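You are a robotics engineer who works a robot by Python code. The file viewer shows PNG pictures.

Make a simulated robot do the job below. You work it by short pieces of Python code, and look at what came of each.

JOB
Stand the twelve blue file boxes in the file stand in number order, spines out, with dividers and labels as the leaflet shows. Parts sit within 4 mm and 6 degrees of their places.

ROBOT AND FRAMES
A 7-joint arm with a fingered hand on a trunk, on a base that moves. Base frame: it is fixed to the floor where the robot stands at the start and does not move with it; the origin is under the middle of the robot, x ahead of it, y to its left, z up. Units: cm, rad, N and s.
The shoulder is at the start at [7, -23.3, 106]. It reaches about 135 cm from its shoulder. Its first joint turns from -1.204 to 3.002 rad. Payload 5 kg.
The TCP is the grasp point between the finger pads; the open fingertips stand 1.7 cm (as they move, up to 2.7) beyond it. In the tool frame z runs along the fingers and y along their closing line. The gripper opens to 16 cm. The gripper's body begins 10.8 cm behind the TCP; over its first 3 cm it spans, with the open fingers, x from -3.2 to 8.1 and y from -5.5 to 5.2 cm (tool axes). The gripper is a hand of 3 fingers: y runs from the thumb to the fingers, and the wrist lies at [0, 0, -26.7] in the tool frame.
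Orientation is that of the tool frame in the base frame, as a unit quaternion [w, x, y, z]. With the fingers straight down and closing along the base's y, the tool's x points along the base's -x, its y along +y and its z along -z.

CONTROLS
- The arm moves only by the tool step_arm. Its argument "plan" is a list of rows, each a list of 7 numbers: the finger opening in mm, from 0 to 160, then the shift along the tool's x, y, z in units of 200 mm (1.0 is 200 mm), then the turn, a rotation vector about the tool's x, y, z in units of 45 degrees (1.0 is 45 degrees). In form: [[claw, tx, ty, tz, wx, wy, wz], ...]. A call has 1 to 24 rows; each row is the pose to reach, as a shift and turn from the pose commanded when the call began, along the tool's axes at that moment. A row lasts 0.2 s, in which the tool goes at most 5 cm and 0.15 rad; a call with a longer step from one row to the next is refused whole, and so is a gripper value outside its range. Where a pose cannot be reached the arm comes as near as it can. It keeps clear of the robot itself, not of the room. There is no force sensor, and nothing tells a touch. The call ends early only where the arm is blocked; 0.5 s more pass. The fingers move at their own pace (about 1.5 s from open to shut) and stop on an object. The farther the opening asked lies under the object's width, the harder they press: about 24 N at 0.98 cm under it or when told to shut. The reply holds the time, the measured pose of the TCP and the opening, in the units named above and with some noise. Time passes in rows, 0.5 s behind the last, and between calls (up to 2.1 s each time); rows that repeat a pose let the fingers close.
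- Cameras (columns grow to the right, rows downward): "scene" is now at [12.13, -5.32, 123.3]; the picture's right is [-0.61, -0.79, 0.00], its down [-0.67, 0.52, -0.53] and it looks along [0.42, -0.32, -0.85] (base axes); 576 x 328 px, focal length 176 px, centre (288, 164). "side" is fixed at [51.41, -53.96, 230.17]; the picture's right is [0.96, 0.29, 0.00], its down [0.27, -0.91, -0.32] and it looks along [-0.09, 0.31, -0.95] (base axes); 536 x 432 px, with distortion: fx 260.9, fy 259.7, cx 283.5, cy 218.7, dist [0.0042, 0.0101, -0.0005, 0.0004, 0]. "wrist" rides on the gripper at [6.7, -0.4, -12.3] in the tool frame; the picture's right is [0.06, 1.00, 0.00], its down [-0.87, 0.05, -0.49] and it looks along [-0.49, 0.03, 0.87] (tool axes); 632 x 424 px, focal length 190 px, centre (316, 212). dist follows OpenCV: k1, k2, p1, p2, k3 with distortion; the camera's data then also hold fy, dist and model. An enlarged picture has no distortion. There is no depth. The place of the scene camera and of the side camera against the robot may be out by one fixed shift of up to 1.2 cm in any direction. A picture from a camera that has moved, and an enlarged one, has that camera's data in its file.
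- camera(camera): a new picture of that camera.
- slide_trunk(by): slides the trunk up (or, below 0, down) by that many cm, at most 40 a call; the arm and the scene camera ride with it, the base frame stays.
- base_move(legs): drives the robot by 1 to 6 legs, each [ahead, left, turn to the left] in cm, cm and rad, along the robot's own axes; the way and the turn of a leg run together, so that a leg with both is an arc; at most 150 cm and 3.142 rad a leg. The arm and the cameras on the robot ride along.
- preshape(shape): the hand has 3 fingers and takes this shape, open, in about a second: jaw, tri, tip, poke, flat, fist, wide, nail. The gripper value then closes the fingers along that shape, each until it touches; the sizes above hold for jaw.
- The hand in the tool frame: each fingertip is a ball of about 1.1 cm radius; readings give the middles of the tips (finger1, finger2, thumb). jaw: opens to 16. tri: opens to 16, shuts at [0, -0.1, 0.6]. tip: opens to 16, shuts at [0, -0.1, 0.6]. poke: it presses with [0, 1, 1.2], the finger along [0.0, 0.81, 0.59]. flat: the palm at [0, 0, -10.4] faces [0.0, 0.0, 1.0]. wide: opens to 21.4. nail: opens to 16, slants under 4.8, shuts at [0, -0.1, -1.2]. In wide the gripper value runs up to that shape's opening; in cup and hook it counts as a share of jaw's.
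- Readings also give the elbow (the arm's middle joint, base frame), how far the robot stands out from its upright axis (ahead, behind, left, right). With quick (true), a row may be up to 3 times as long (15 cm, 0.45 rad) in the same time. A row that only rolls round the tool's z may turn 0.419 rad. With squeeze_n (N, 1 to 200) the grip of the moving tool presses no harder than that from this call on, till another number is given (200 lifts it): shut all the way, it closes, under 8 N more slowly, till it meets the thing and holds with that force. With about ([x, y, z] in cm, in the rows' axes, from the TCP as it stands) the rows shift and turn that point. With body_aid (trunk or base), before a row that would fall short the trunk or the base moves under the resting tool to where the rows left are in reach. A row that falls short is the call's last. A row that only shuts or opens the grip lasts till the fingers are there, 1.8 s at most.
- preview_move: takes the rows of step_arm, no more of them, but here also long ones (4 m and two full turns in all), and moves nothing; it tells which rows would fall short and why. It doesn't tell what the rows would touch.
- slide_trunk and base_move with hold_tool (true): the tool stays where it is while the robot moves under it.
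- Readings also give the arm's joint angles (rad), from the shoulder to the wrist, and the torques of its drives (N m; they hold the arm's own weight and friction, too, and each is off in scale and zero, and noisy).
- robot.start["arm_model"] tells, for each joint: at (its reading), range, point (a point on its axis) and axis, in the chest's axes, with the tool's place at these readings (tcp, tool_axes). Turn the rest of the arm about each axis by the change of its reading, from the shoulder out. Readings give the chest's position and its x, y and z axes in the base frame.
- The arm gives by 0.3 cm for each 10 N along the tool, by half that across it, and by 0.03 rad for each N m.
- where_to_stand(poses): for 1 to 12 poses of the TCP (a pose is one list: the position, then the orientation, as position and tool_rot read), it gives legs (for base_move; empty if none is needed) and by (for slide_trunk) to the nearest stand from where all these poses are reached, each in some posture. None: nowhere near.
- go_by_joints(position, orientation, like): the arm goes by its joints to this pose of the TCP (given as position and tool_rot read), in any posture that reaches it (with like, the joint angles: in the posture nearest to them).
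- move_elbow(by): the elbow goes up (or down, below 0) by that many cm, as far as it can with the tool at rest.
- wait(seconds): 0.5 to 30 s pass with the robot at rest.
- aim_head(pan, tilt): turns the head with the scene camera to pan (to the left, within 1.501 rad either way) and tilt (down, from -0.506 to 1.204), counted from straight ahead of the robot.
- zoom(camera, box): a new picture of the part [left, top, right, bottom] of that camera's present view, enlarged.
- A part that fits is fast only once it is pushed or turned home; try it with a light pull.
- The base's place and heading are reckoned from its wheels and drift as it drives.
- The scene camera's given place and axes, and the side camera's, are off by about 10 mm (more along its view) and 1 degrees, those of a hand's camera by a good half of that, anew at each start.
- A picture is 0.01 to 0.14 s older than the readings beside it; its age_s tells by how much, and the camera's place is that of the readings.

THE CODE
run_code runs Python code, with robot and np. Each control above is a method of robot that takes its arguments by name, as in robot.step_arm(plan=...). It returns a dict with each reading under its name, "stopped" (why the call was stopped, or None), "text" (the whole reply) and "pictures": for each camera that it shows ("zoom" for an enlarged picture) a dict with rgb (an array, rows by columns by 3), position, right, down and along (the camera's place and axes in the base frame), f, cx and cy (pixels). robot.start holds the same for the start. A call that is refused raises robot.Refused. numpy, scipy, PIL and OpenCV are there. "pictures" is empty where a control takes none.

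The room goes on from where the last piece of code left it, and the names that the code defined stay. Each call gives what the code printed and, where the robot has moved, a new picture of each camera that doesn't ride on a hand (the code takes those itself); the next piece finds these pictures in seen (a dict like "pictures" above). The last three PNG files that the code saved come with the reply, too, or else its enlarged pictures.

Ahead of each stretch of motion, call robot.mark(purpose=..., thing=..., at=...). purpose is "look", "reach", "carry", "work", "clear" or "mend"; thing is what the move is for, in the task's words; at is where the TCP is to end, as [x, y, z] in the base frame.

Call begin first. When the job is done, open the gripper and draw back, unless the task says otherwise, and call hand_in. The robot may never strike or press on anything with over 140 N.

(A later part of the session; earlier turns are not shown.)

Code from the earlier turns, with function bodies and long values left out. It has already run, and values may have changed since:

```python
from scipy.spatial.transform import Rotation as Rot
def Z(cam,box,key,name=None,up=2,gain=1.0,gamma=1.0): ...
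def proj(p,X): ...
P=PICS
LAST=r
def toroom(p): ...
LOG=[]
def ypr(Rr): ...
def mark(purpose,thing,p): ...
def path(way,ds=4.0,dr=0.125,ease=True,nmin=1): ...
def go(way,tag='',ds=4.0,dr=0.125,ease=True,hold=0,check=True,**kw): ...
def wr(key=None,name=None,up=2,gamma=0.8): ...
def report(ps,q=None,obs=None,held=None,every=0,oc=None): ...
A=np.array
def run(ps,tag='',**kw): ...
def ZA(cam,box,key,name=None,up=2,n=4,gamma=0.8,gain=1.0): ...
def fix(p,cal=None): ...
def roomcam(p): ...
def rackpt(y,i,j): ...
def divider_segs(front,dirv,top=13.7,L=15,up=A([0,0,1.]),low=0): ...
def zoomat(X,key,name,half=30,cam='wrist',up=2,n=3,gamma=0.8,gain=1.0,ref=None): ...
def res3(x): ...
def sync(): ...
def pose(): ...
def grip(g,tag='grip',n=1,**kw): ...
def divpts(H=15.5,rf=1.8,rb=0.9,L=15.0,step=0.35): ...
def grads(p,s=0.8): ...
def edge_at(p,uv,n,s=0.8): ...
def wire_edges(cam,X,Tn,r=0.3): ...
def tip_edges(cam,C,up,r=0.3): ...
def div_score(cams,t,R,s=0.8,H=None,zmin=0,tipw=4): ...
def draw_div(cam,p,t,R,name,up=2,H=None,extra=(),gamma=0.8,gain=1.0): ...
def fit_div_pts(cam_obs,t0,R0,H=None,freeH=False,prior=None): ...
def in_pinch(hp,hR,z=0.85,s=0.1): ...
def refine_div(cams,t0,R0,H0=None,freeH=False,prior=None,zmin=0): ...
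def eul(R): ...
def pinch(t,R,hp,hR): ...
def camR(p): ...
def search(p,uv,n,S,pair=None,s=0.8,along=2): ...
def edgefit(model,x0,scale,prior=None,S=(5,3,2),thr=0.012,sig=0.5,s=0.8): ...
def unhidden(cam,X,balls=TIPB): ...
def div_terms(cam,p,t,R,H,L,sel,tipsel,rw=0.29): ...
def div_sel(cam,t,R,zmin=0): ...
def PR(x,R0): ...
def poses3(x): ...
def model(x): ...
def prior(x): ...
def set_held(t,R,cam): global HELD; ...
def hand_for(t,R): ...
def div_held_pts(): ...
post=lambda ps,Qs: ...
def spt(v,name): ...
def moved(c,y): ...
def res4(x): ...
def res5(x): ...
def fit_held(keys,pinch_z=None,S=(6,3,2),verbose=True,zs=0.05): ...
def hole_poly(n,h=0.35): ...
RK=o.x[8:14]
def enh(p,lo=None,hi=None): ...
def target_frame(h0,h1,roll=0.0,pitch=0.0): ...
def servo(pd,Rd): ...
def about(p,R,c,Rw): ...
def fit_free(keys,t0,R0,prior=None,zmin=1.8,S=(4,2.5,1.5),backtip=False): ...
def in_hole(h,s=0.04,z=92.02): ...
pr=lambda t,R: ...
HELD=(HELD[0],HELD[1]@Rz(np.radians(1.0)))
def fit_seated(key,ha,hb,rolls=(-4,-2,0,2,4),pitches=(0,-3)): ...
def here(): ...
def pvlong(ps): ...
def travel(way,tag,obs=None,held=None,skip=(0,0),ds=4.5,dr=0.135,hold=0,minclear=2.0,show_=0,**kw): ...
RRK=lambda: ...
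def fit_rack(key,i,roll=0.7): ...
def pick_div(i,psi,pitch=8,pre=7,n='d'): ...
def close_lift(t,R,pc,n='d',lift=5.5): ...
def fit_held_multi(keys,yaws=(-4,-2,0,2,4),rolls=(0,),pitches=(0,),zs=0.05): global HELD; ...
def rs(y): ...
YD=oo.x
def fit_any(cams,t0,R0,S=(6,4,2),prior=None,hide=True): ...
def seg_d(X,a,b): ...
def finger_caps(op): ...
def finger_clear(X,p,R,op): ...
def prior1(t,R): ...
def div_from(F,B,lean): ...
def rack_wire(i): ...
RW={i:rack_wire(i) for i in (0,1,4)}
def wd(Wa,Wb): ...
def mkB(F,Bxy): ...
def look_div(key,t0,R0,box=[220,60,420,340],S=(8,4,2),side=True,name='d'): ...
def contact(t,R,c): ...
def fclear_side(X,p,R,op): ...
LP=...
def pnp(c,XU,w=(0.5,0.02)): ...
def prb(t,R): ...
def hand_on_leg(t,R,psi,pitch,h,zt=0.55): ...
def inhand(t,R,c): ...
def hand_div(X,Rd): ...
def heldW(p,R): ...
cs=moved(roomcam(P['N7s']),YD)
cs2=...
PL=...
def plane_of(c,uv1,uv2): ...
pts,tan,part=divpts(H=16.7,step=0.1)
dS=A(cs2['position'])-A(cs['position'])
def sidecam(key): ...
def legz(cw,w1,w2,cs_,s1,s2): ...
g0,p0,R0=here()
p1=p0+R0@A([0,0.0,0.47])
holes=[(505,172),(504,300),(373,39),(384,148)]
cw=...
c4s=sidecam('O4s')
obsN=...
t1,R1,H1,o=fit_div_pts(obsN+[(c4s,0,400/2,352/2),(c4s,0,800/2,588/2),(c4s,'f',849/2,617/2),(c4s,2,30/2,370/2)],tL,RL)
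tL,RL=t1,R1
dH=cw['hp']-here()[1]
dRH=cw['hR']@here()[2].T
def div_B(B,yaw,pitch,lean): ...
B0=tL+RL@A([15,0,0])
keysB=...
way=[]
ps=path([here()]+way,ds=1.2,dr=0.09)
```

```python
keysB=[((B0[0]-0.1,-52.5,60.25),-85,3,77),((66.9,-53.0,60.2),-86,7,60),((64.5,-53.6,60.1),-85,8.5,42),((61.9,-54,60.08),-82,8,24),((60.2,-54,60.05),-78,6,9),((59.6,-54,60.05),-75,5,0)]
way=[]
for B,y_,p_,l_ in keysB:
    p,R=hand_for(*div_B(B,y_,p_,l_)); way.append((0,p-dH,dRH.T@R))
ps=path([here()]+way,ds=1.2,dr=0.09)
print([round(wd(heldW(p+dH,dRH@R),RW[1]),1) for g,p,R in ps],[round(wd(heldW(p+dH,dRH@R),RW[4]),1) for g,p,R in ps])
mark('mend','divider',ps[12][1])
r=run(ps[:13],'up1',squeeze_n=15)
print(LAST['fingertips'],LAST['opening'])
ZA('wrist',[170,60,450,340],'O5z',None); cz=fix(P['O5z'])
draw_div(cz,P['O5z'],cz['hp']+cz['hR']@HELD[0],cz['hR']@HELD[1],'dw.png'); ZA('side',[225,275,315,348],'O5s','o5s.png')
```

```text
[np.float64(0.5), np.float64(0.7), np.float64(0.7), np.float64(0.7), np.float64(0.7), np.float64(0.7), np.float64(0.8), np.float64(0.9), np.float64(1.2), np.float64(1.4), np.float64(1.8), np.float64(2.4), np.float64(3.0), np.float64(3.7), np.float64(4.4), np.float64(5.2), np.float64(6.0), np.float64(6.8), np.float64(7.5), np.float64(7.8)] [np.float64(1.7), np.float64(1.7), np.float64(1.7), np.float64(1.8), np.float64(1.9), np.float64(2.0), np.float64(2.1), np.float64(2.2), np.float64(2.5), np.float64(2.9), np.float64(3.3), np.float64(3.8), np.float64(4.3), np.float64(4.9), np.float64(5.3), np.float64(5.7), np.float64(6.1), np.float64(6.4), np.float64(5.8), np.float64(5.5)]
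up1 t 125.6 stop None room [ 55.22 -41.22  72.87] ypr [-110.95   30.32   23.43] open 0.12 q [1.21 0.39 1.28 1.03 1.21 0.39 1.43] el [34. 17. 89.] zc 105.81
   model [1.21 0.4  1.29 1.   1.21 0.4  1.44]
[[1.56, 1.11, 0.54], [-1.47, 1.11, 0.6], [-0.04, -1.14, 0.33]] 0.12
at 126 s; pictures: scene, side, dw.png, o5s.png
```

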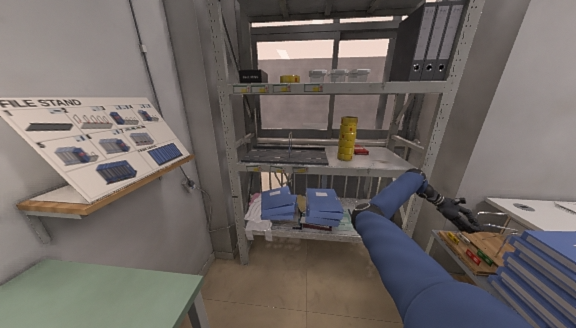

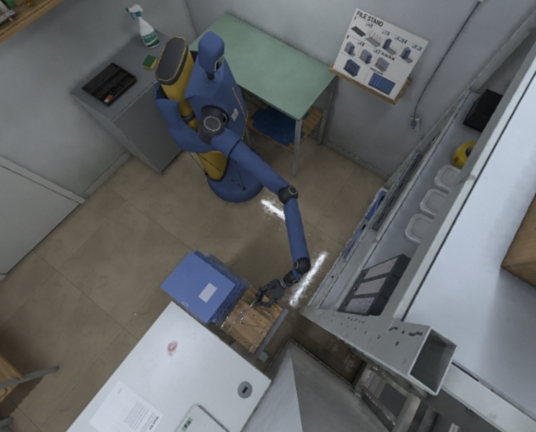

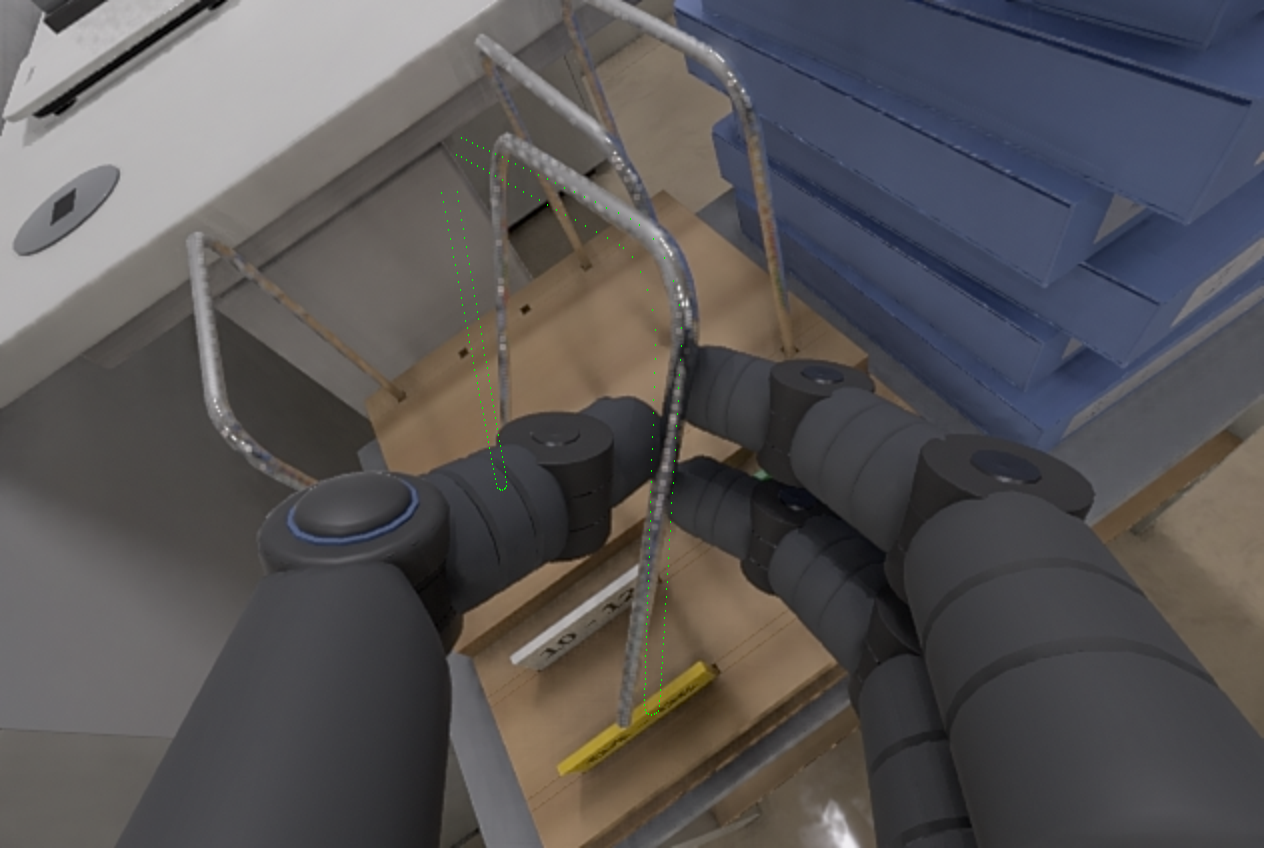

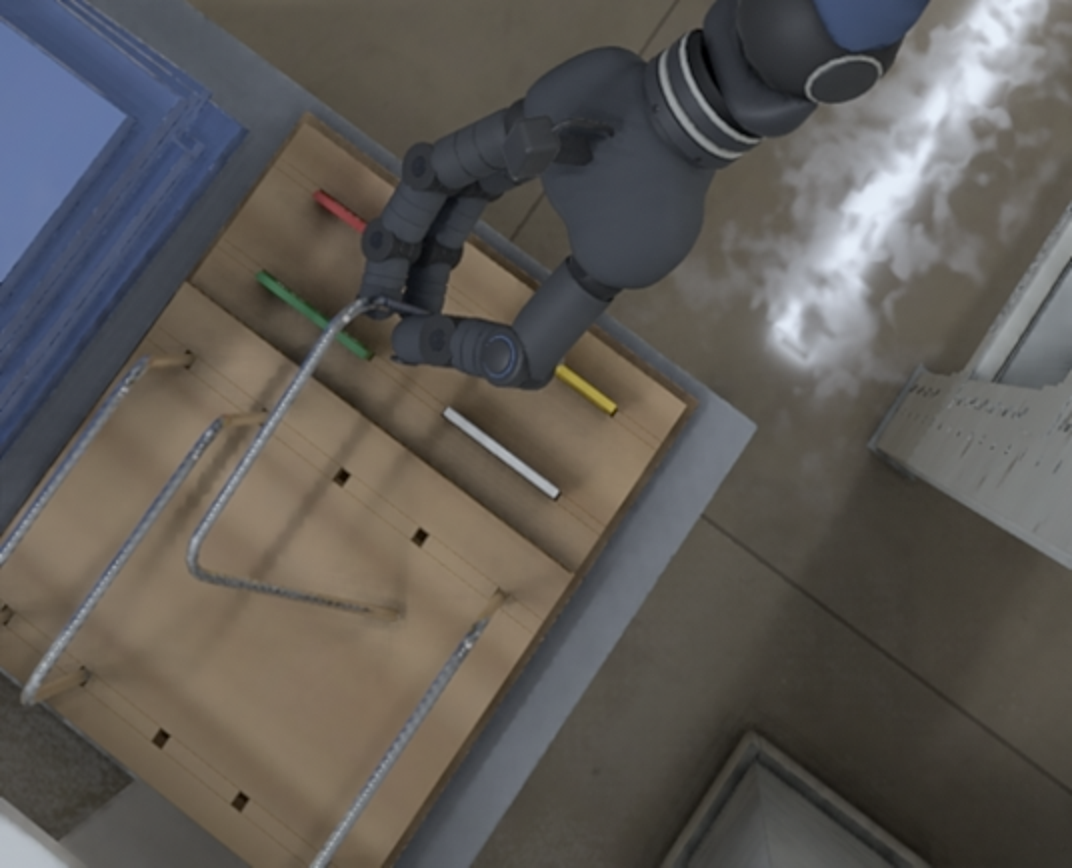

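```python
mark('mend','divider',ps[-1][1])
r=run(ps[13:],'up2',squeeze_n=15)
print(LAST['fingertips'],LAST['opening'])
ZA('wrist',[170,60,450,340],'O6z',None); cz=fix(P['O6z'])
draw_div(cz,P['O6z'],cz['hp']+cz['hR']@HELD[0],cz['hR']@HELD[1],'dw.png'); ZA('side',[245,285,285,317],'O6s','o6s.png')
```

```text
up2 t 127.3 stop None room [ 56.07 -40.3   73.21] ypr [-109.21   12.71   -1.13] open 0.09 q [1.05 0.37 1.16 0.97 1.2  0.5  1.13] el [31. 17. 82.] zc 105.83
   model [1.05 0.37 1.16 0.94 1.21 0.5  1.14]
[[1.45, 0.79, 0.58], [-1.47, 1.11, 0.6], [0.04, -1.01, 0.36]] 0.09
at 127 s; pictures: scene, side, dw.png, o6s.png
```

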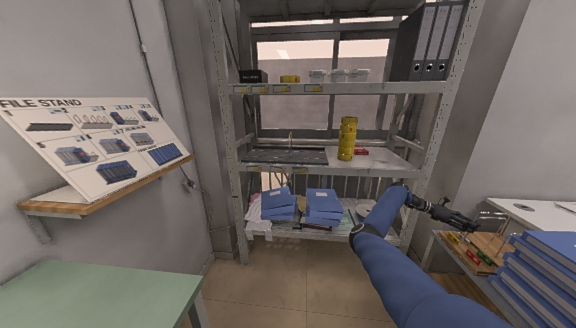

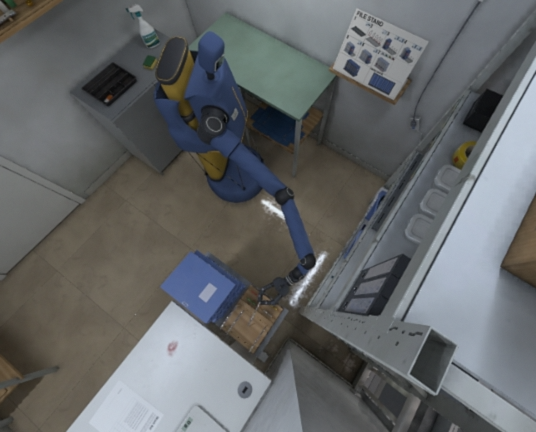

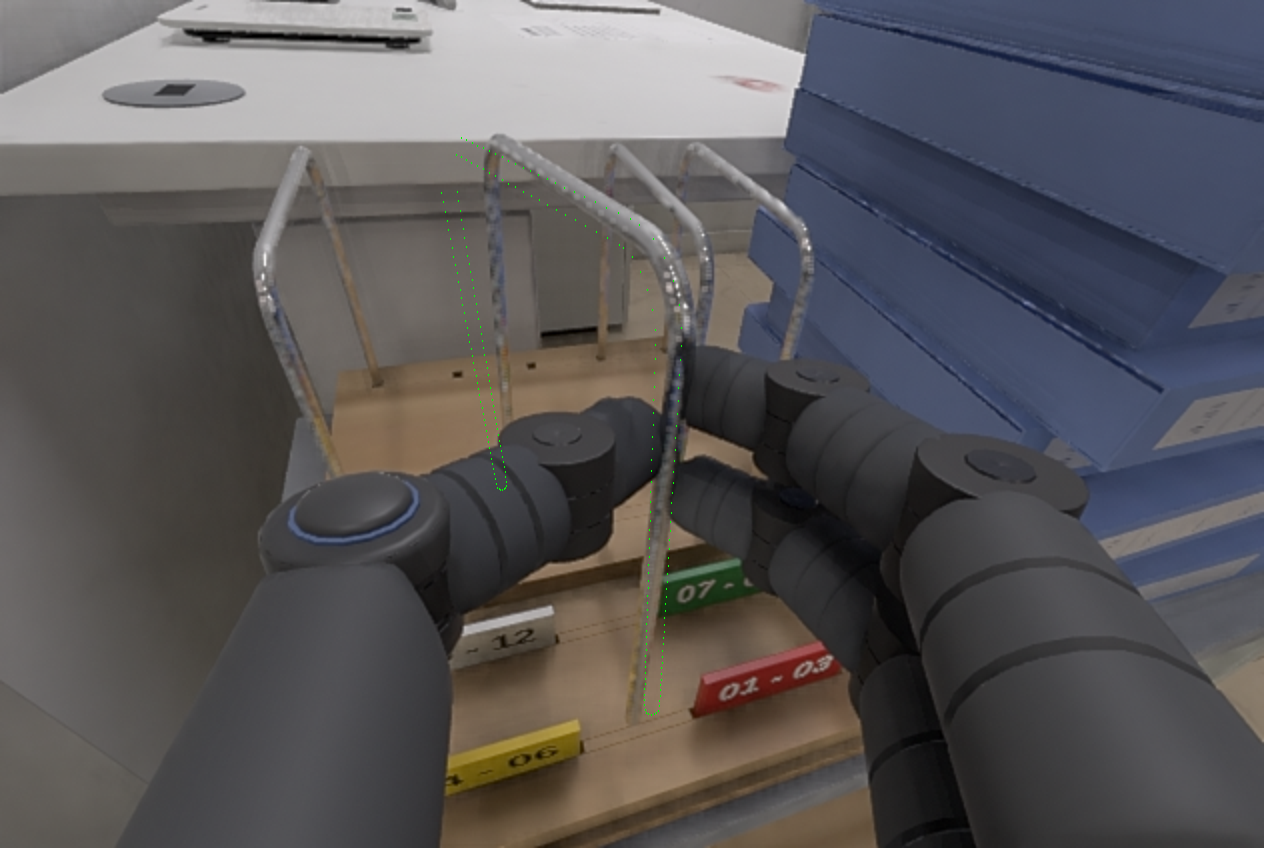

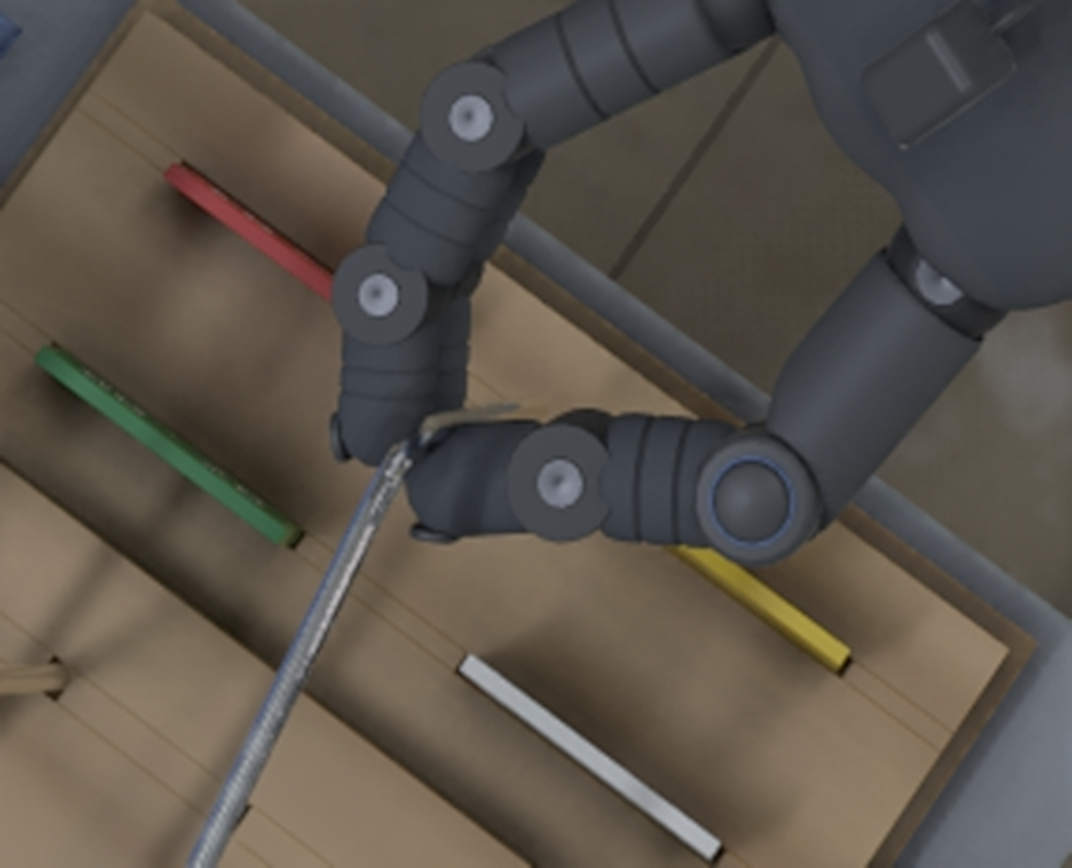

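```python
cw,o=pnp(cz,[(rackpt(RK,2,1),(531.5/2,366/2)),(rackpt(RK,3,1),(457/2,374.5/2)),(rackpt(RK,4,1),(377/2,384/2)),(rackpt(RK,1,1),(601/2,358/2))],w=(0.15,0.01)); print(np.round(o.x,3),np.round(o.fun,1))
c6s=sidecam('O6s')
obsN=[(cw,'f',634/2,712/2),(cw,0,651/2,590/2),(cw,0,678/2,370/2),(cw,2,620/2,216/2),(cw,2,540/2,164/2),(cw,3,493/2,200/2),(cw,3,505/2,400/2)]
t0,R0=cz['hp']+cz['hR']@HELD[0],cz['hR']@HELD[1]
t1,R1,H1,o=fit_div_pts(obsN,t0,R0); print('single',inhand(t1,R1,cw),np.round(o.fun,1))
t1,R1,H1,o=fit_div_pts(obsN+[(c6s,2,370/2,520/2),(c6s,2,220/2,835/2),(c6s,0,490/2,411/2)],t0,R0); print('multi',inhand(t1,R1,cw),np.round(o.fun,1))
print(np.round(t1,2),eul(R1),np.round(t1+R1@A([15,0,0]),2))
for X in [cw['hp']+cw['hR']@A(f_) for f_ in LAST['fingertips']]: print(np.round(A(proj(c6s,X)).ravel()[:2]*2,1))
Z('wrist',[300,170,345,235],'O6t','o6t.png',gamma=0.6)
```

```text
[-0.   -0.01  0.02 -0.   -0.   -0.  ] [-0.   0.1  0.  -0.  -0.  -0.3  0.   0.2 -0.  -0.1  0.1 -0.4 -0.2 -0.2]
single {'h': np.float64(12.14), 'y': np.float64(0.14), 'z': np.float64(0.33), 'ypr': array([-29.17,   7.37,  -1.97])} [ 0.7 -0.2 -0.  -1.4  1.9  1.3 -1.2 -1.8  2.1  0.2 -0.  -0.   0.2 -0.1 -0.3  0. ]
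multi {'h': np.float64(12.12), 'y': np.float64(0.19), 'z': np.float64(0.27), 'ypr': array([-29.23,   7.27,  -1.95])} [-0.7  2.9 -1.1  1.   4.1  2.4 -0.6 -1.4  2.4 -0.6 -1.7 -7.2  0.2 -0.  -0.   0.2 -0.1 -0.3  0. ]
[ 56.34 -39.6   61.09] [-79.95   4.21   3.42] [ 58.95 -54.33  59.99]
[402.9 418.3]
[426.9 388.6]
[474.9 475.6]
at 127 s; pictures: o6t.png
```

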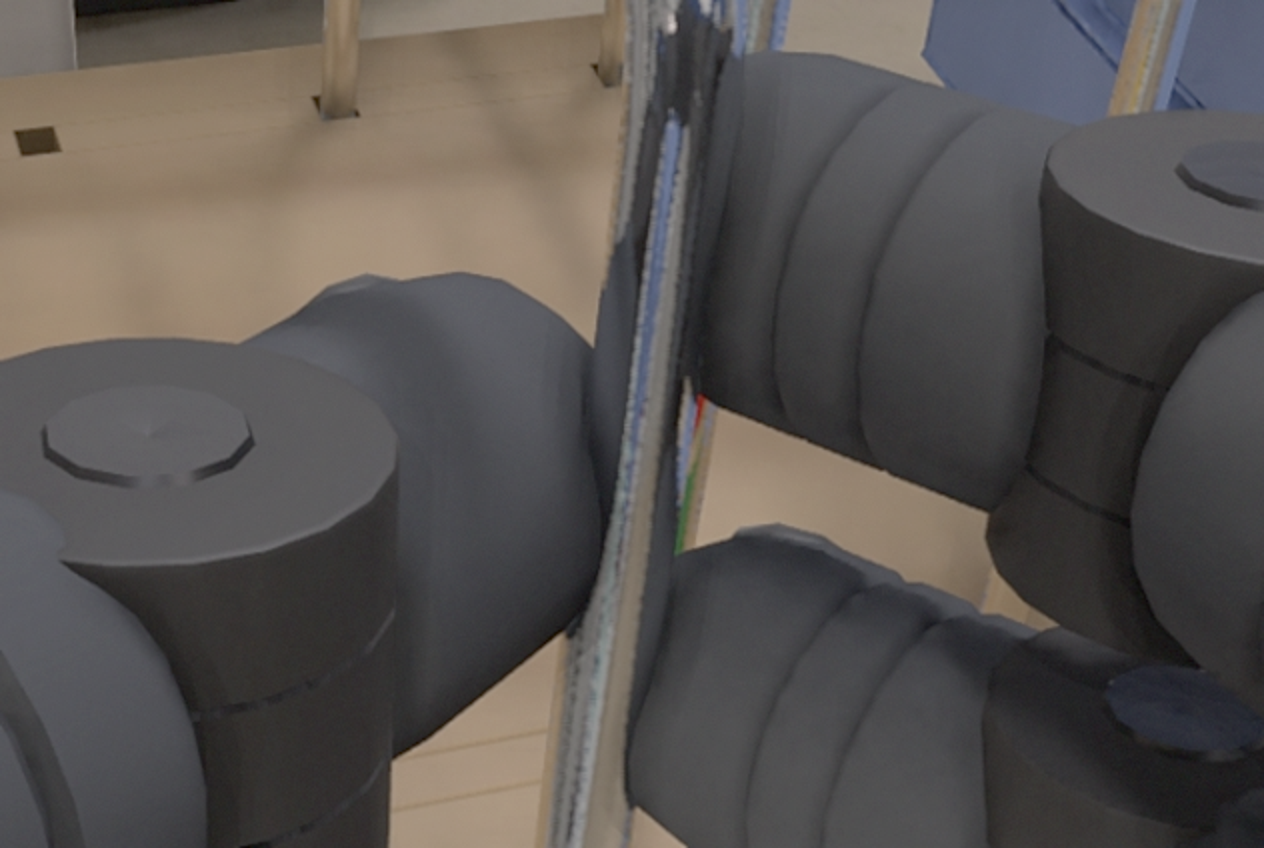

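```python
tL,RL=t1,R1; set_held(tL,RL,cw)
g0,p0,R0=here()
mark('mend','divider',p0+A([0,0,3]))
r=go([(0,p0+A([0,0,3.0]),R0)],'liftoff',ds=1.0,squeeze_n=14)
print(LAST['fingertips'],LAST['opening'])
ZA('wrist',[170,60,450,340],'O7z',None); cz=fix(P['O7z'])
draw_div(cz,P['O7z'],cz['hp']+cz['hR']@HELD[0],cz['hR']@HELD[1],'dw.png'); Z('wrist',[300,170,345,235],'O7t','o7t.png',gamma=0.6)
```

```text
liftoff t 128.8 stop None room [ 55.95 -40.4   76.26] ypr [-109.13   12.67   -1.05] open 0.0 q [1.07 0.36 1.13 1.   1.2  0.49 1.08] el [31. 18. 83.] zc 105.83
   model [1.07 0.37 1.15 0.99 1.2  0.5  1.09]
[[1.48, 0.38, 0.32], [-1.54, 0.57, 0.45], [0.02, -0.32, 0.18]] 0.0
at 129 s; pictures: scene, side, dw.png, o7t.png
```

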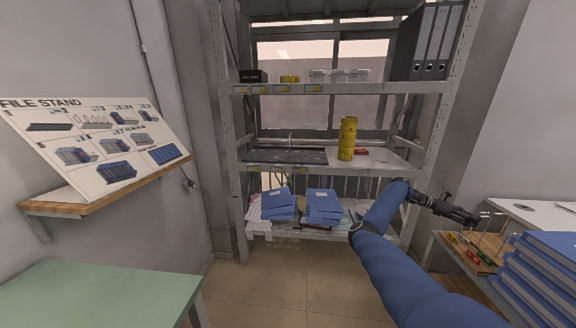

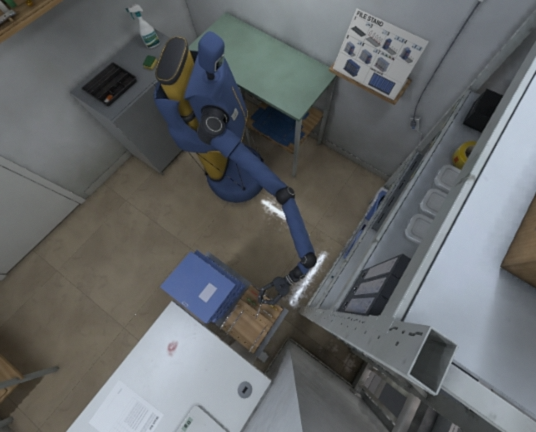

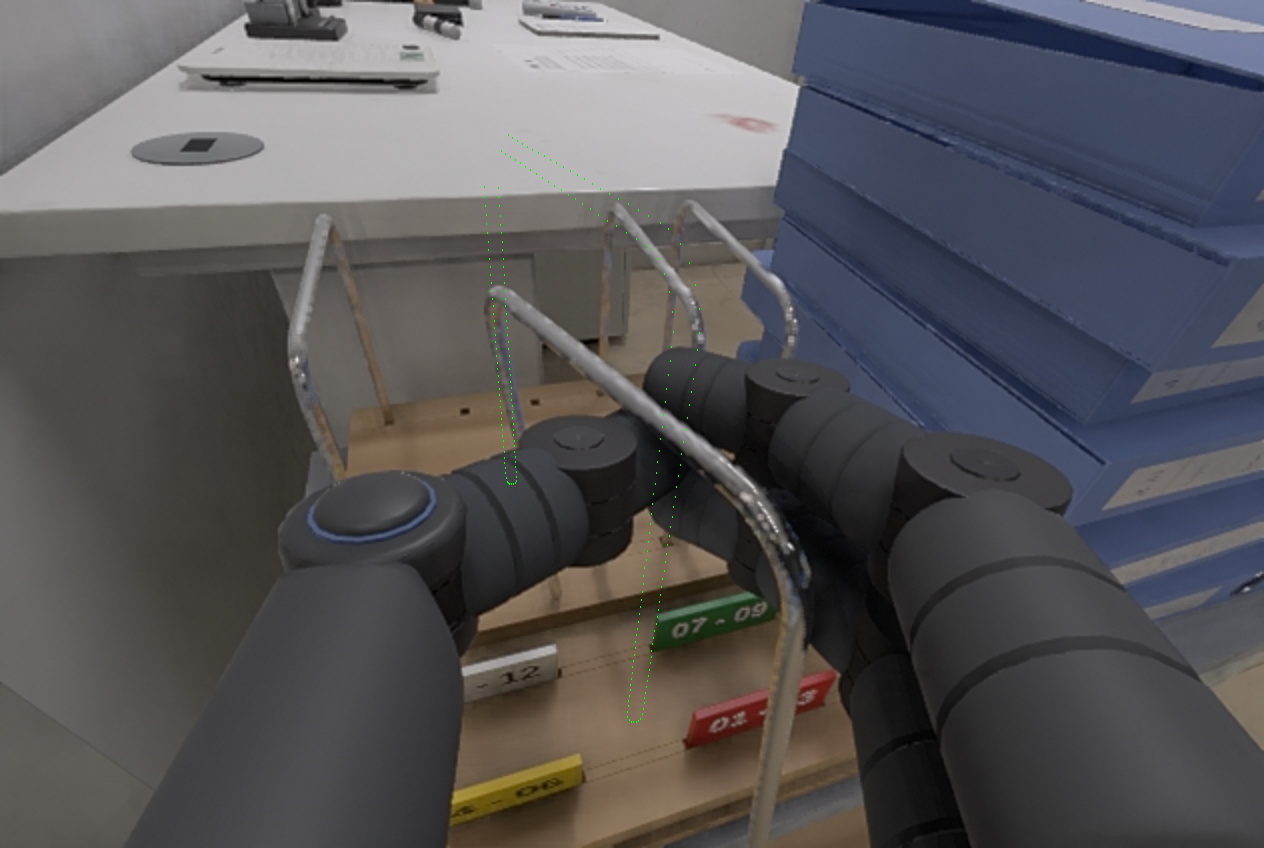

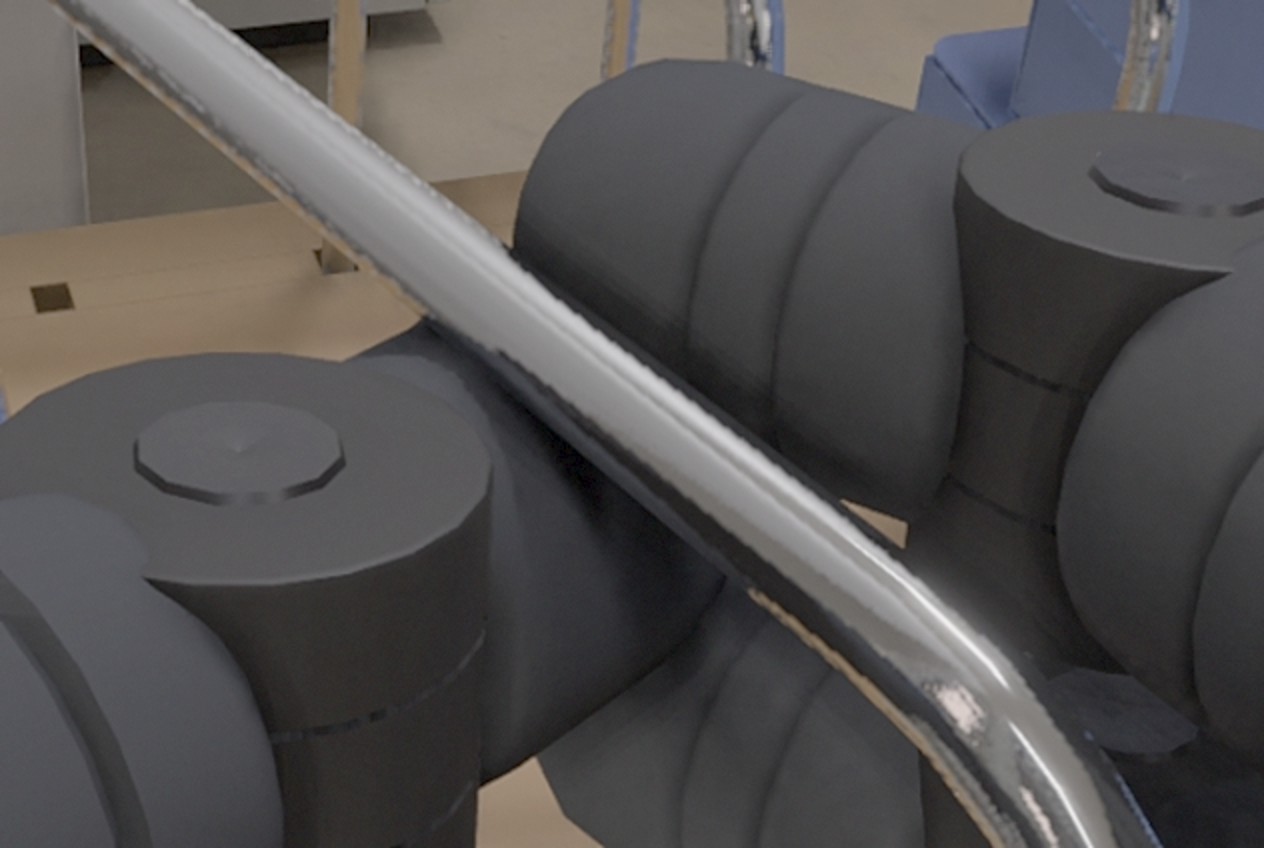

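```python
ZA('side',[235,275,295,323],'O7s','o7s.png'); ZA('scene',[425,190,505,262],'O7h','o7h.png'); wr('O7','o7.png')
```

```text
at 129 s; pictures: o7s.png, o7h.png, o7.png
```

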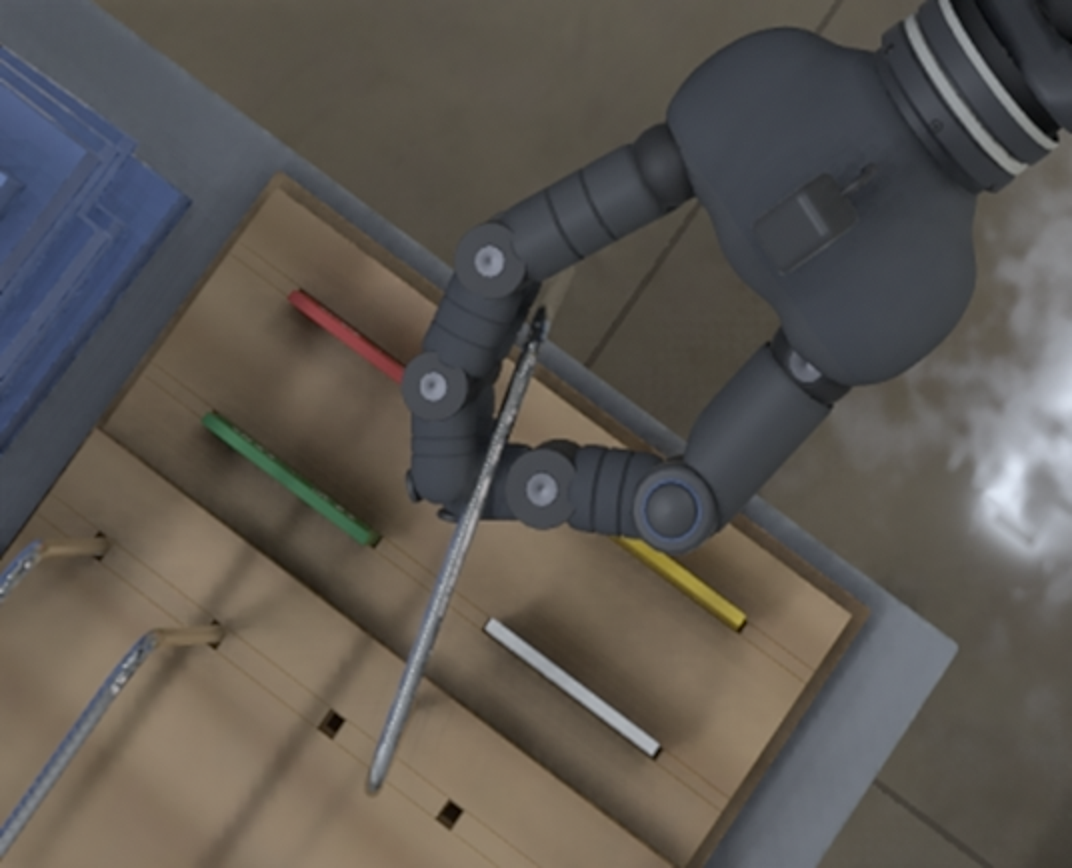

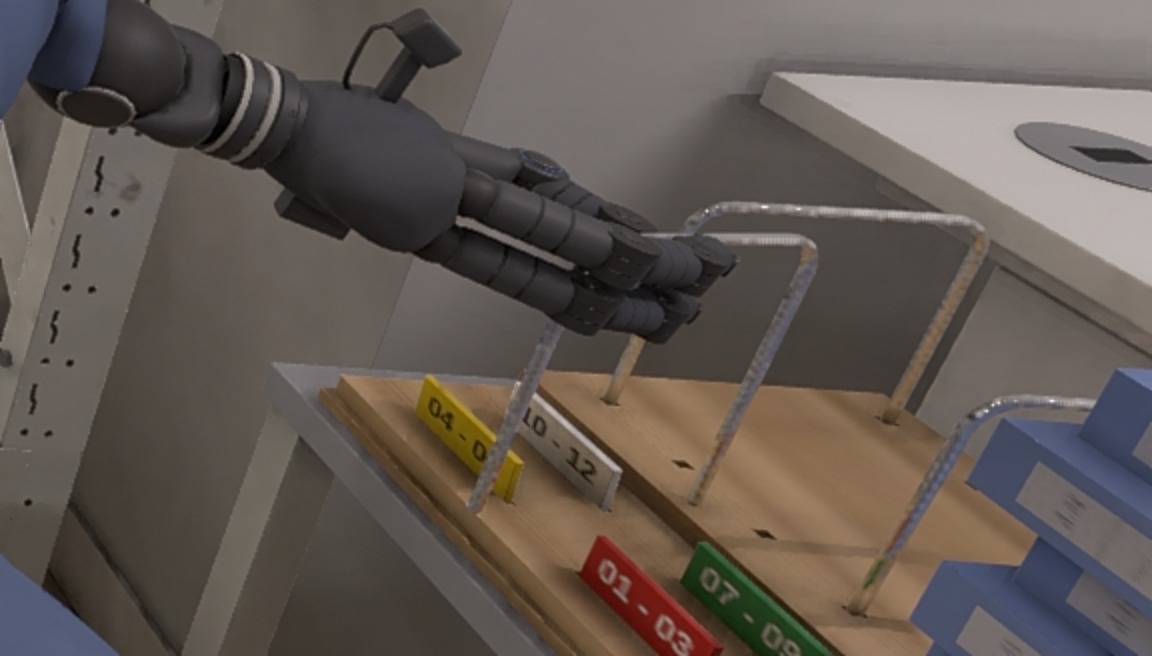

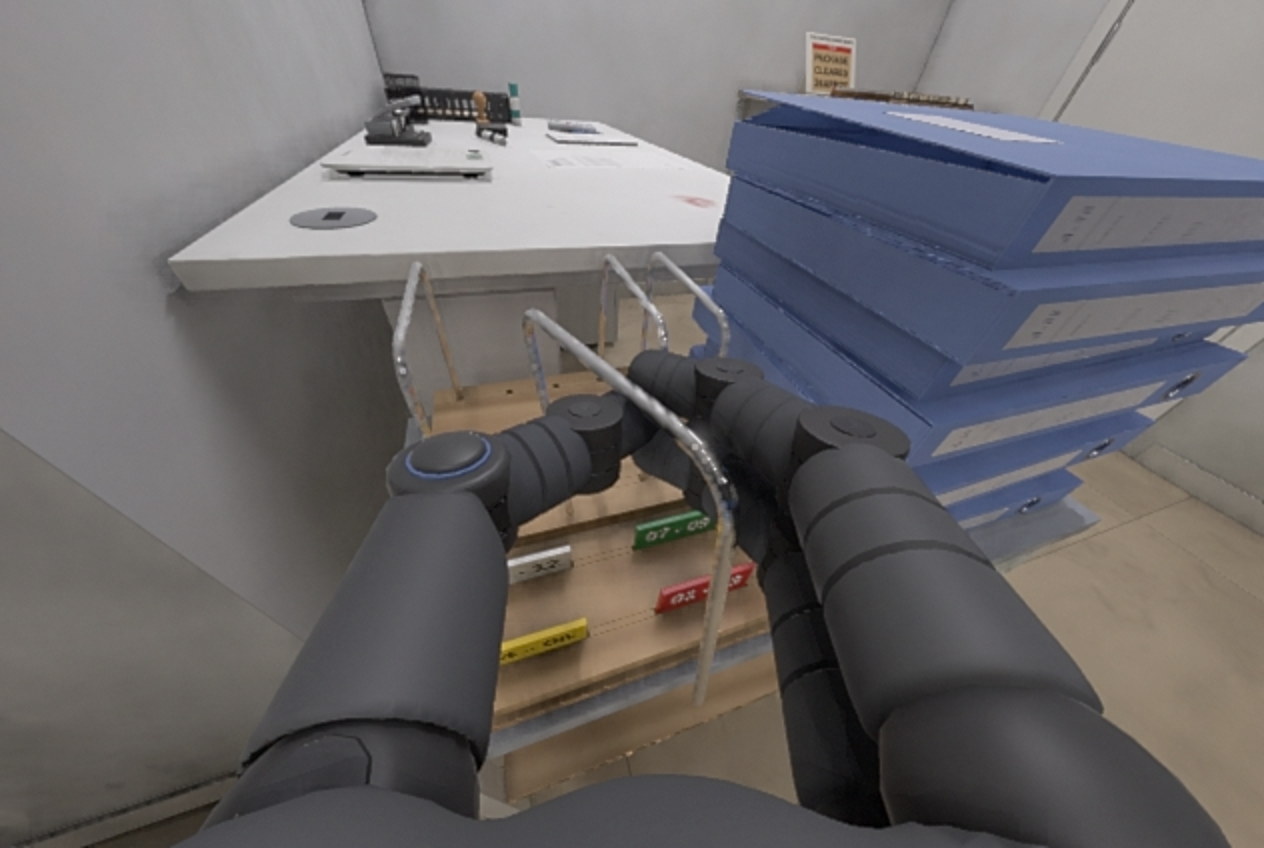

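```python
cw,o=pnp(fix(P['O7z']),[(rackpt(RK,2,1),(535/2,402.5/2)),(rackpt(RK,3,1),(464.5/2,411.5/2)),(rackpt(RK,4,1),(389/2,421/2)),(rackpt(RK,2,0),(666/2,542/2))],w=(0.15,0.01)); print(np.round(o.x,3),np.round(o.fun,1))
cf=fix(P['O7']); cf['position']=cw['position']
c7s=sidecam('O7s')
obsN=[(cf,'f',701/2,697/2),(cw,0,764/2,820/2),(cw,0,790/2,660/2),(cw,2,700/2,452/2),(cw,2,540/2,322/2),(cw,3,497/2,340/2),(cw,3,517/2,440/2),(cw,'b',555/2,594/2)]
t0,R0=div_from(A([55.5,-35.3,61.]),A([58.5,-50,60.1]),0)
t1,R1,H1,o=fit_div_pts(obsN+[(c7s,2,520/2,380/2),(c7s,2,385/2,750/2),(c7s,'f',571/2,250/2)],t0,R0); print(np.round(o.fun,1))
tL,RL=t1,R1
print(np.round(t1,2),eul(R1),np.round(t1+R1@A([15,0,0]),2))
draw_div(cw,P['O7z'],tL,RL,'dw.png')
hp,hR=cw['hp'],cw['hR']; W=tL+pts@RL.T; Tt=(W-hp)@hR
for k in range(140,230,6): print(np.round(pts[k],1),np.round(W[k],1),np.round(Tt[k],2))
print(LAST['fingertips'])
```

```text
[ 1.13 -0.9  -0.57 -0.01 -0.09 -0.08] [  6.3  -4.7   6.8  -0.4   7.4   4.3 -22.8   1.2   7.6  -6.   -3.8  -0.6  -9.3  -7.8]
[ 12.5   4.2  -4.1  56.9  30.4  40.3  -8.   -8.4   9.7 -31.3  25.3 -15.9  -7.3 -31.2  78.9 -78.6  -7.4  -0.2   0.1  -0.1  -0.    0.3   0.3   0. ]
[ 54.95 -34.87  60.62] [-72.44   8.17   0.18] [ 59.43 -49.03  58.48]
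[ 0.   0.  14.1] [ 55.5 -36.8  74.6] [-1.2   3.45 -2.83]
[ 0.   0.  14.7] [ 55.5 -36.9  75.2] [-0.61  3.35 -2.91]
[ 1.1  0.  16.6] [ 55.9 -38.2  76.8] [ 1.2   2.35 -2.33]
[ 2.4  0.  16.7] [ 56.3 -39.4  76.8] [ 1.35  1.5  -1.34]
[ 3.3  0.  16.7] [ 56.6 -40.3  76.7] [ 1.35  0.92 -0.64]
[ 4.2  0.  16.7] [ 56.9 -41.1  76.5] [1.35 0.35 0.05]
[ 5.1  0.  16.7] [ 57.1 -42.   76.4] [ 1.35 -0.23  0.74]
[ 6.   0.  16.7] [ 57.4 -42.8  76.3] [ 1.35 -0.8   1.44]
[ 6.9  0.  16.7] [ 57.7 -43.7  76.2] [ 1.35 -1.37  2.13]
[ 7.8  0.  16.7] [ 57.9 -44.5  76. ] [ 1.35 -1.95  2.82]
[ 8.7  0.  16.7] [ 58.2 -45.4  75.9] [ 1.35 -2.52  3.52]
[ 9.6  0.  16.7] [ 58.5 -46.2  75.8] [ 1.36 -3.09  4.21]
[10.5  0.  16.7] [ 58.8 -47.1  75.7] [ 1.36 -3.67  4.9 ]
[11.4  0.  16.7] [ 59.  -47.9  75.5] [ 1.36 -4.24  5.6 ]
[12.3  0.  16.7] [ 59.3 -48.8  75.4] [ 1.36 -4.82  6.29]
[[1.48, 0.38, 0.32], [-1.54, 0.57, 0.45], [0.02, -0.32, 0.18]]
at 129 s; pictures: dw.png
```

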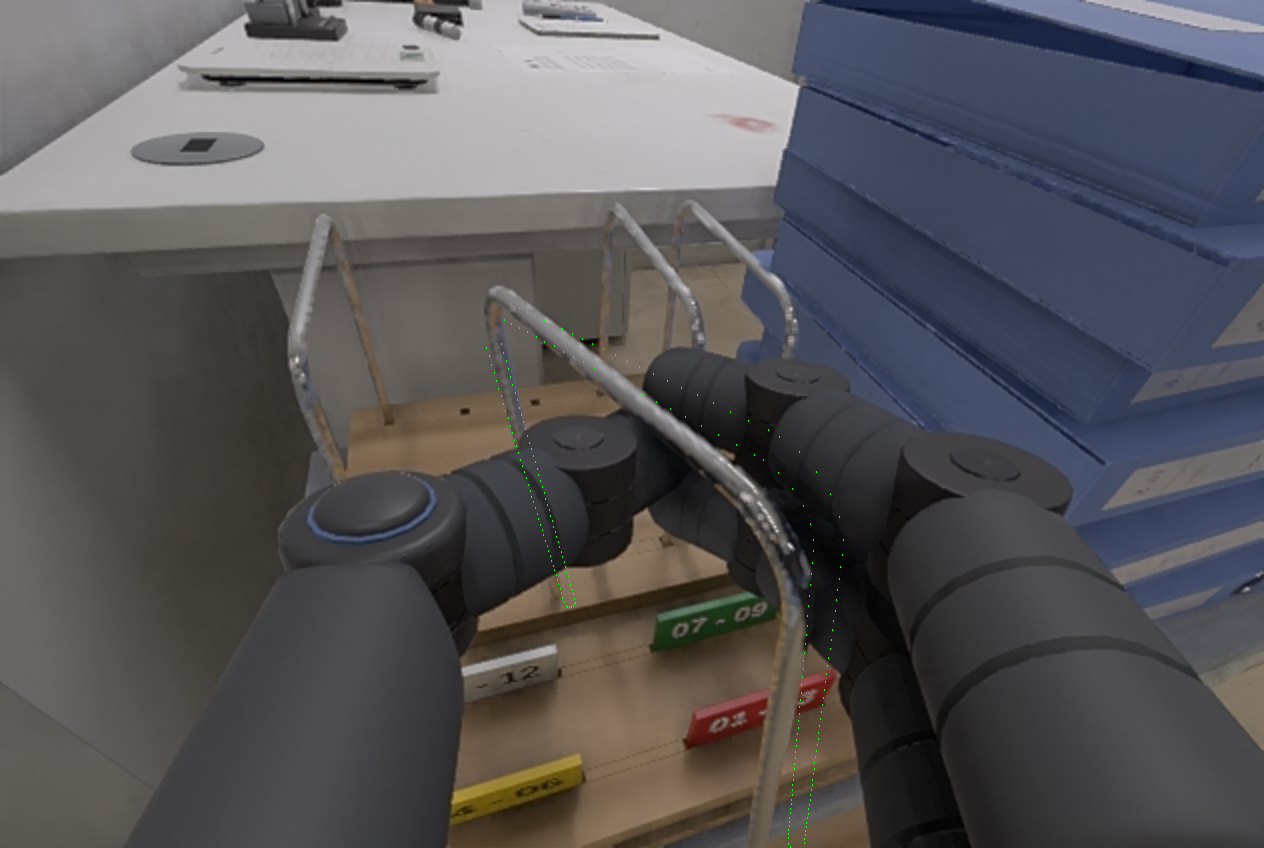

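```python
cw,o=pnp(fix(P['O7z']),[(rackpt(RK,2,1),(535/2,402.5/2)),(rackpt(RK,3,1),(464.5/2,411.5/2)),(rackpt(RK,4,1),(389/2,421/2)),(rackpt(RK,1,0),(666/2,542/2))],w=(0.15,0.01)); print(np.round(o.x,3),np.round(o.fun,1))
cf=fix(P['O7']); cf['position']=cw['position']
obsN=[(cf,'f',701/2,697/2),(cw,0,764/2,820/2),(cw,0,790/2,660/2),(cw,2,700/2,452/2),(cw,2,540/2,322/2),(cw,3,497/2,340/2),(cw,3,517/2,440/2),(cw,'b',555/2,594/2)]
t1,R1,H1,o=fit_div_pts(obsN+[(c7s,2,520/2,380/2),(c7s,2,385/2,750/2),(c7s,'f',571/2,250/2)],t0,R0); print(np.round(o.fun,1))
tL,RL=t1,R1
print(np.round(t1,2),eul(R1),np.round(t1+R1@A([15,0,0]),2))
draw_div(cw,P['O7z'],tL,RL,'dw.png')
hp,hR=cw['hp'],cw['hR']; W=tL+pts@RL.T; Tt=(W-hp)@hR
for k in range(140,230,6): print(np.round(pts[k],1),np.round(W[k],1),np.round(Tt[k],2))
```

```text
[-0.03 -0.02  0.03 -0.01  0.01  0.  ] [ 0.   0.  -0.   0.  -0.1  0.1  0.2 -0.3 -0.2 -0.2  0.2 -0.5  0.5  0. ]
[ -1.5   7.8  -0.7   3.9   4.8  10.3   1.9   2.1   7.8  -3.5  10.5  -7.   -6.3 -12.3  12.3 -25.2  -1.4  -0.6   0.5   0.3  -0.2   0.2   0.3   0. ]
[ 53.71 -33.83  62.  ] [-74.16   7.51  -3.44] [ 57.77 -48.13  60.04]
[ 0.   0.  14.1] [ 55.  -35.4  76. ] [-1.3   2.64 -4.21]
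[ 0.   0.  14.7] [ 55.1 -35.4  76.6] [-0.7   2.58 -4.29]
[ 1.1  0.  16.6] [ 55.5 -36.7  78.2] [ 1.18  1.77 -3.66]
[ 2.4  0.  16.7] [ 55.9 -37.9  78.2] [ 1.4   1.01 -2.6 ]
[ 3.3  0.  16.7] [ 56.2 -38.8  78.1] [ 1.45  0.5  -1.86]
[ 4.2  0.  16.7] [ 56.4 -39.7  78. ] [ 1.5  -0.01 -1.12]
[ 5.1  0.  16.7] [ 56.6 -40.5  77.9] [ 1.56 -0.52 -0.38]
[ 6.   0.  16.7] [ 56.9 -41.4  77.7] [ 1.61 -1.03  0.35]
[ 6.9  0.  16.7] [ 57.1 -42.2  77.6] [ 1.66 -1.54  1.09]
[ 7.8  0.  16.7] [ 57.4 -43.1  77.5] [ 1.71 -2.05  1.83]
[ 8.7  0.  16.7] [ 57.6 -43.9  77.4] [ 1.76 -2.56  2.57]
[ 9.6  0.  16.7] [ 57.9 -44.8  77.3] [ 1.81 -3.07  3.31]
[10.5  0.  16.7] [ 58.1 -45.7  77.2] [ 1.87 -3.58  4.05]
[11.4  0.  16.7] [ 58.4 -46.5  77. ] [ 1.92 -4.1   4.79]
[12.3  0.  16.7] [ 58.6 -47.4  76.9] [ 1.97 -4.61  5.53]
at 129 s; pictures: dw.png
```

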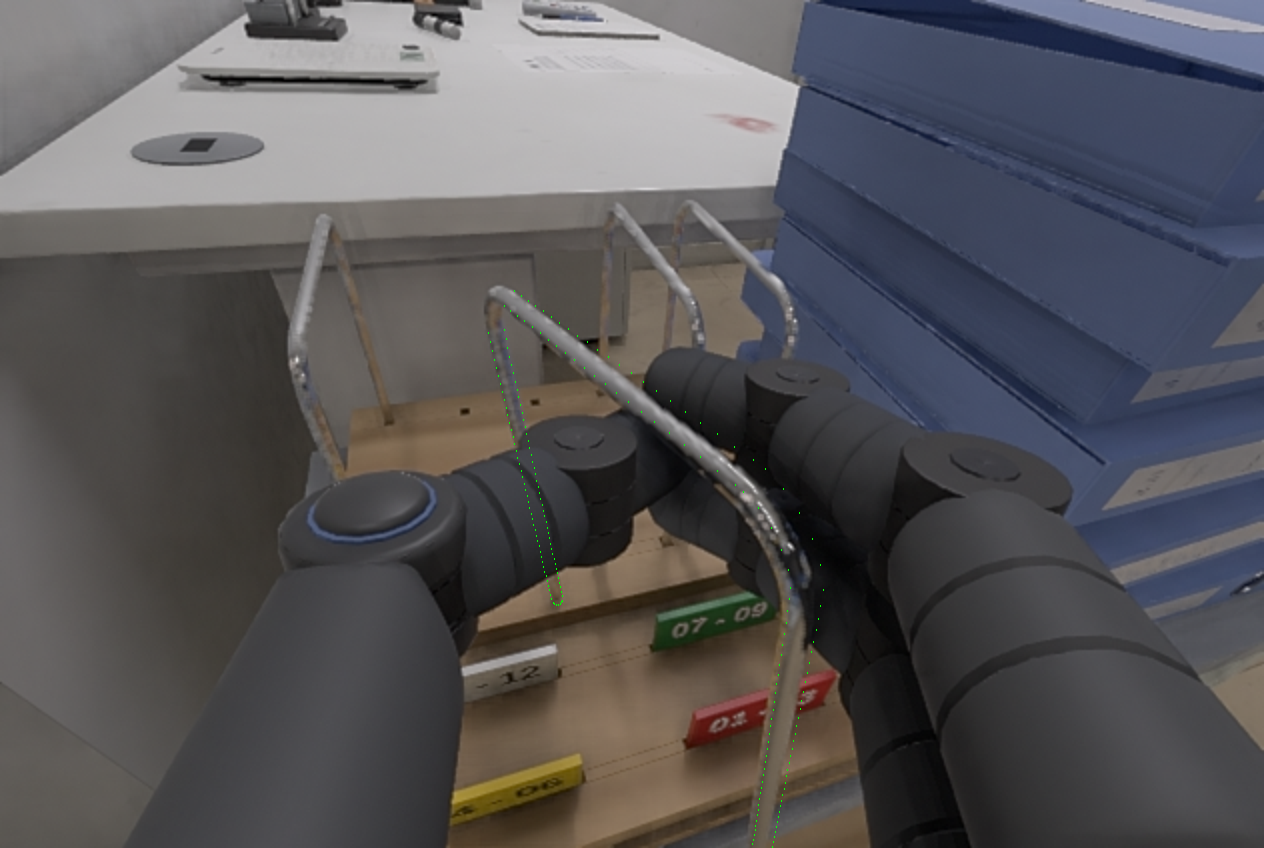

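```python
print(list(P.keys()))
for tag,r_ in LOG:
    if tag in('at1','close1','lift1','at','close','lift','regrip','close1b'):
        print(tag,r_['time_s'],np.round(toroom(A(r_['position'])),2))
print([np.round(rackpt(RK,i,0),2) for i in range(5)])
```

```text
['S0', 'D0', 'W0', 'S1', 'S0stand', 'S0cart', 'D0shelf', 'S1stand', 'W0stand', 'S1low', 'Dstack', 'Drack', 'W0cart', 'S1all', 'Drob', 'leaftop', 'leaf2', 'leaf3', 'S2b', 'W1', 'W2', 'W3', 'Dhand', 'Shand', 'S3cart', 'W4', 'W5', 'S4', 'S4stack', 'S4stack2', 'S4low', 'D4hand', 'W6', 'W6rack', 'W6stack', 'W7', 'W7rack', 'W7hole', 'W8', 'W8full', 'W9', 'W10', 'W10b', 'W11', 'W11z', 'W11L', 'W11B', 'S5', 'S5stand', 'S5low', 'D5hand', 'W12', 'W12b', 'W13', 'W13b', 'W14', 'W14b', 'W15', 'W15full', 'W15b', 'W15t', 'S6', 'W16b', 'W17', 'W17b', 'W18', 'W18b', 'W19', 'W19b', 'W20b', 'W21b', 'W22b', 'W23', 'W23b', 'W23f', 'W24', 'W25', 'W25a', 'W25b', 'S7', 'S7low', 'S7stand', 'S7cart', 'd2a', 'd2b', 'd2c', 'M1', 'M1d', 'M1s', 'M2', 'M0', 'M1z', 'M1h', 'M2z', 'M2s', 'M3z', 'M3s', 'M4z', 'M4s', 'M5z', 'M5s', 'M5h', 'M6', 'M6s', 'M6h', 'M6z', 'M7', 'M7s', 'M7h', 'M7z', 'M8', 'M8s', 'M8z', 'M9z', 'M9s', 'N1z', 'N1s', 'N1y', 'N2z', 'N3z', 'N3s', 'N3t', 'N4z', 'N4s', 'N4t', 'N5z', 'N6z', 'N7z', 'N7s', 'N7h', 'F1s', 'F1h', 'F2s', 'F2w', 'F2h', 'O1z', 'O1s', 'O2z', 'O2s', 'O3z', 'O3s', 'O4z', 'O4s', 'O5z', 'O5s', 'O6z', 'O6s', 'O6t', 'O7z', 'O7t', 'O7s', 'O7h', 'O7']
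at1 31.8 [ 61.13 -50.01  65.36]
close1 33.7 [ 60.74 -50.21  65.43]
lift1 36.1 [ 60.96 -50.21  70.96]
regrip 57.1 [90.19 51.54 98.22]
close1b 58.4 [90.22 51.55 98.22]
at 72.8 [ 56.09 -50.06  65.5 ]
close 73.9 [ 56.03 -50.03  65.48]
lift 75.4 [ 55.89 -49.87  70.96]
regrip 78.0 [ 55.92 -44.95  67.73]
close 98.4 [ 57.4  -43.6   62.16]
lift 99.8 [ 57.64 -43.73  64.72]
lift 101.5 [ 58.11 -43.66  68.5 ]
lift 103.0 [ 57.87 -43.63  71.42]
at 117.8 [ 55.14 -37.73  61.82]
close 119.1 [ 55.1  -37.74  61.82]
close 122.4 [ 55.33 -38.45  61.31]
[array([ 45.95, -50.58,  59.81]), array([ 50.96, -50.54,  59.81]), array([ 55.96, -50.51,  59.81]), array([ 60.97, -50.47,  59.81]), array([ 65.98, -50.44,  59.81])]
at 129 s; pictures: none, as the robot has not moved
```

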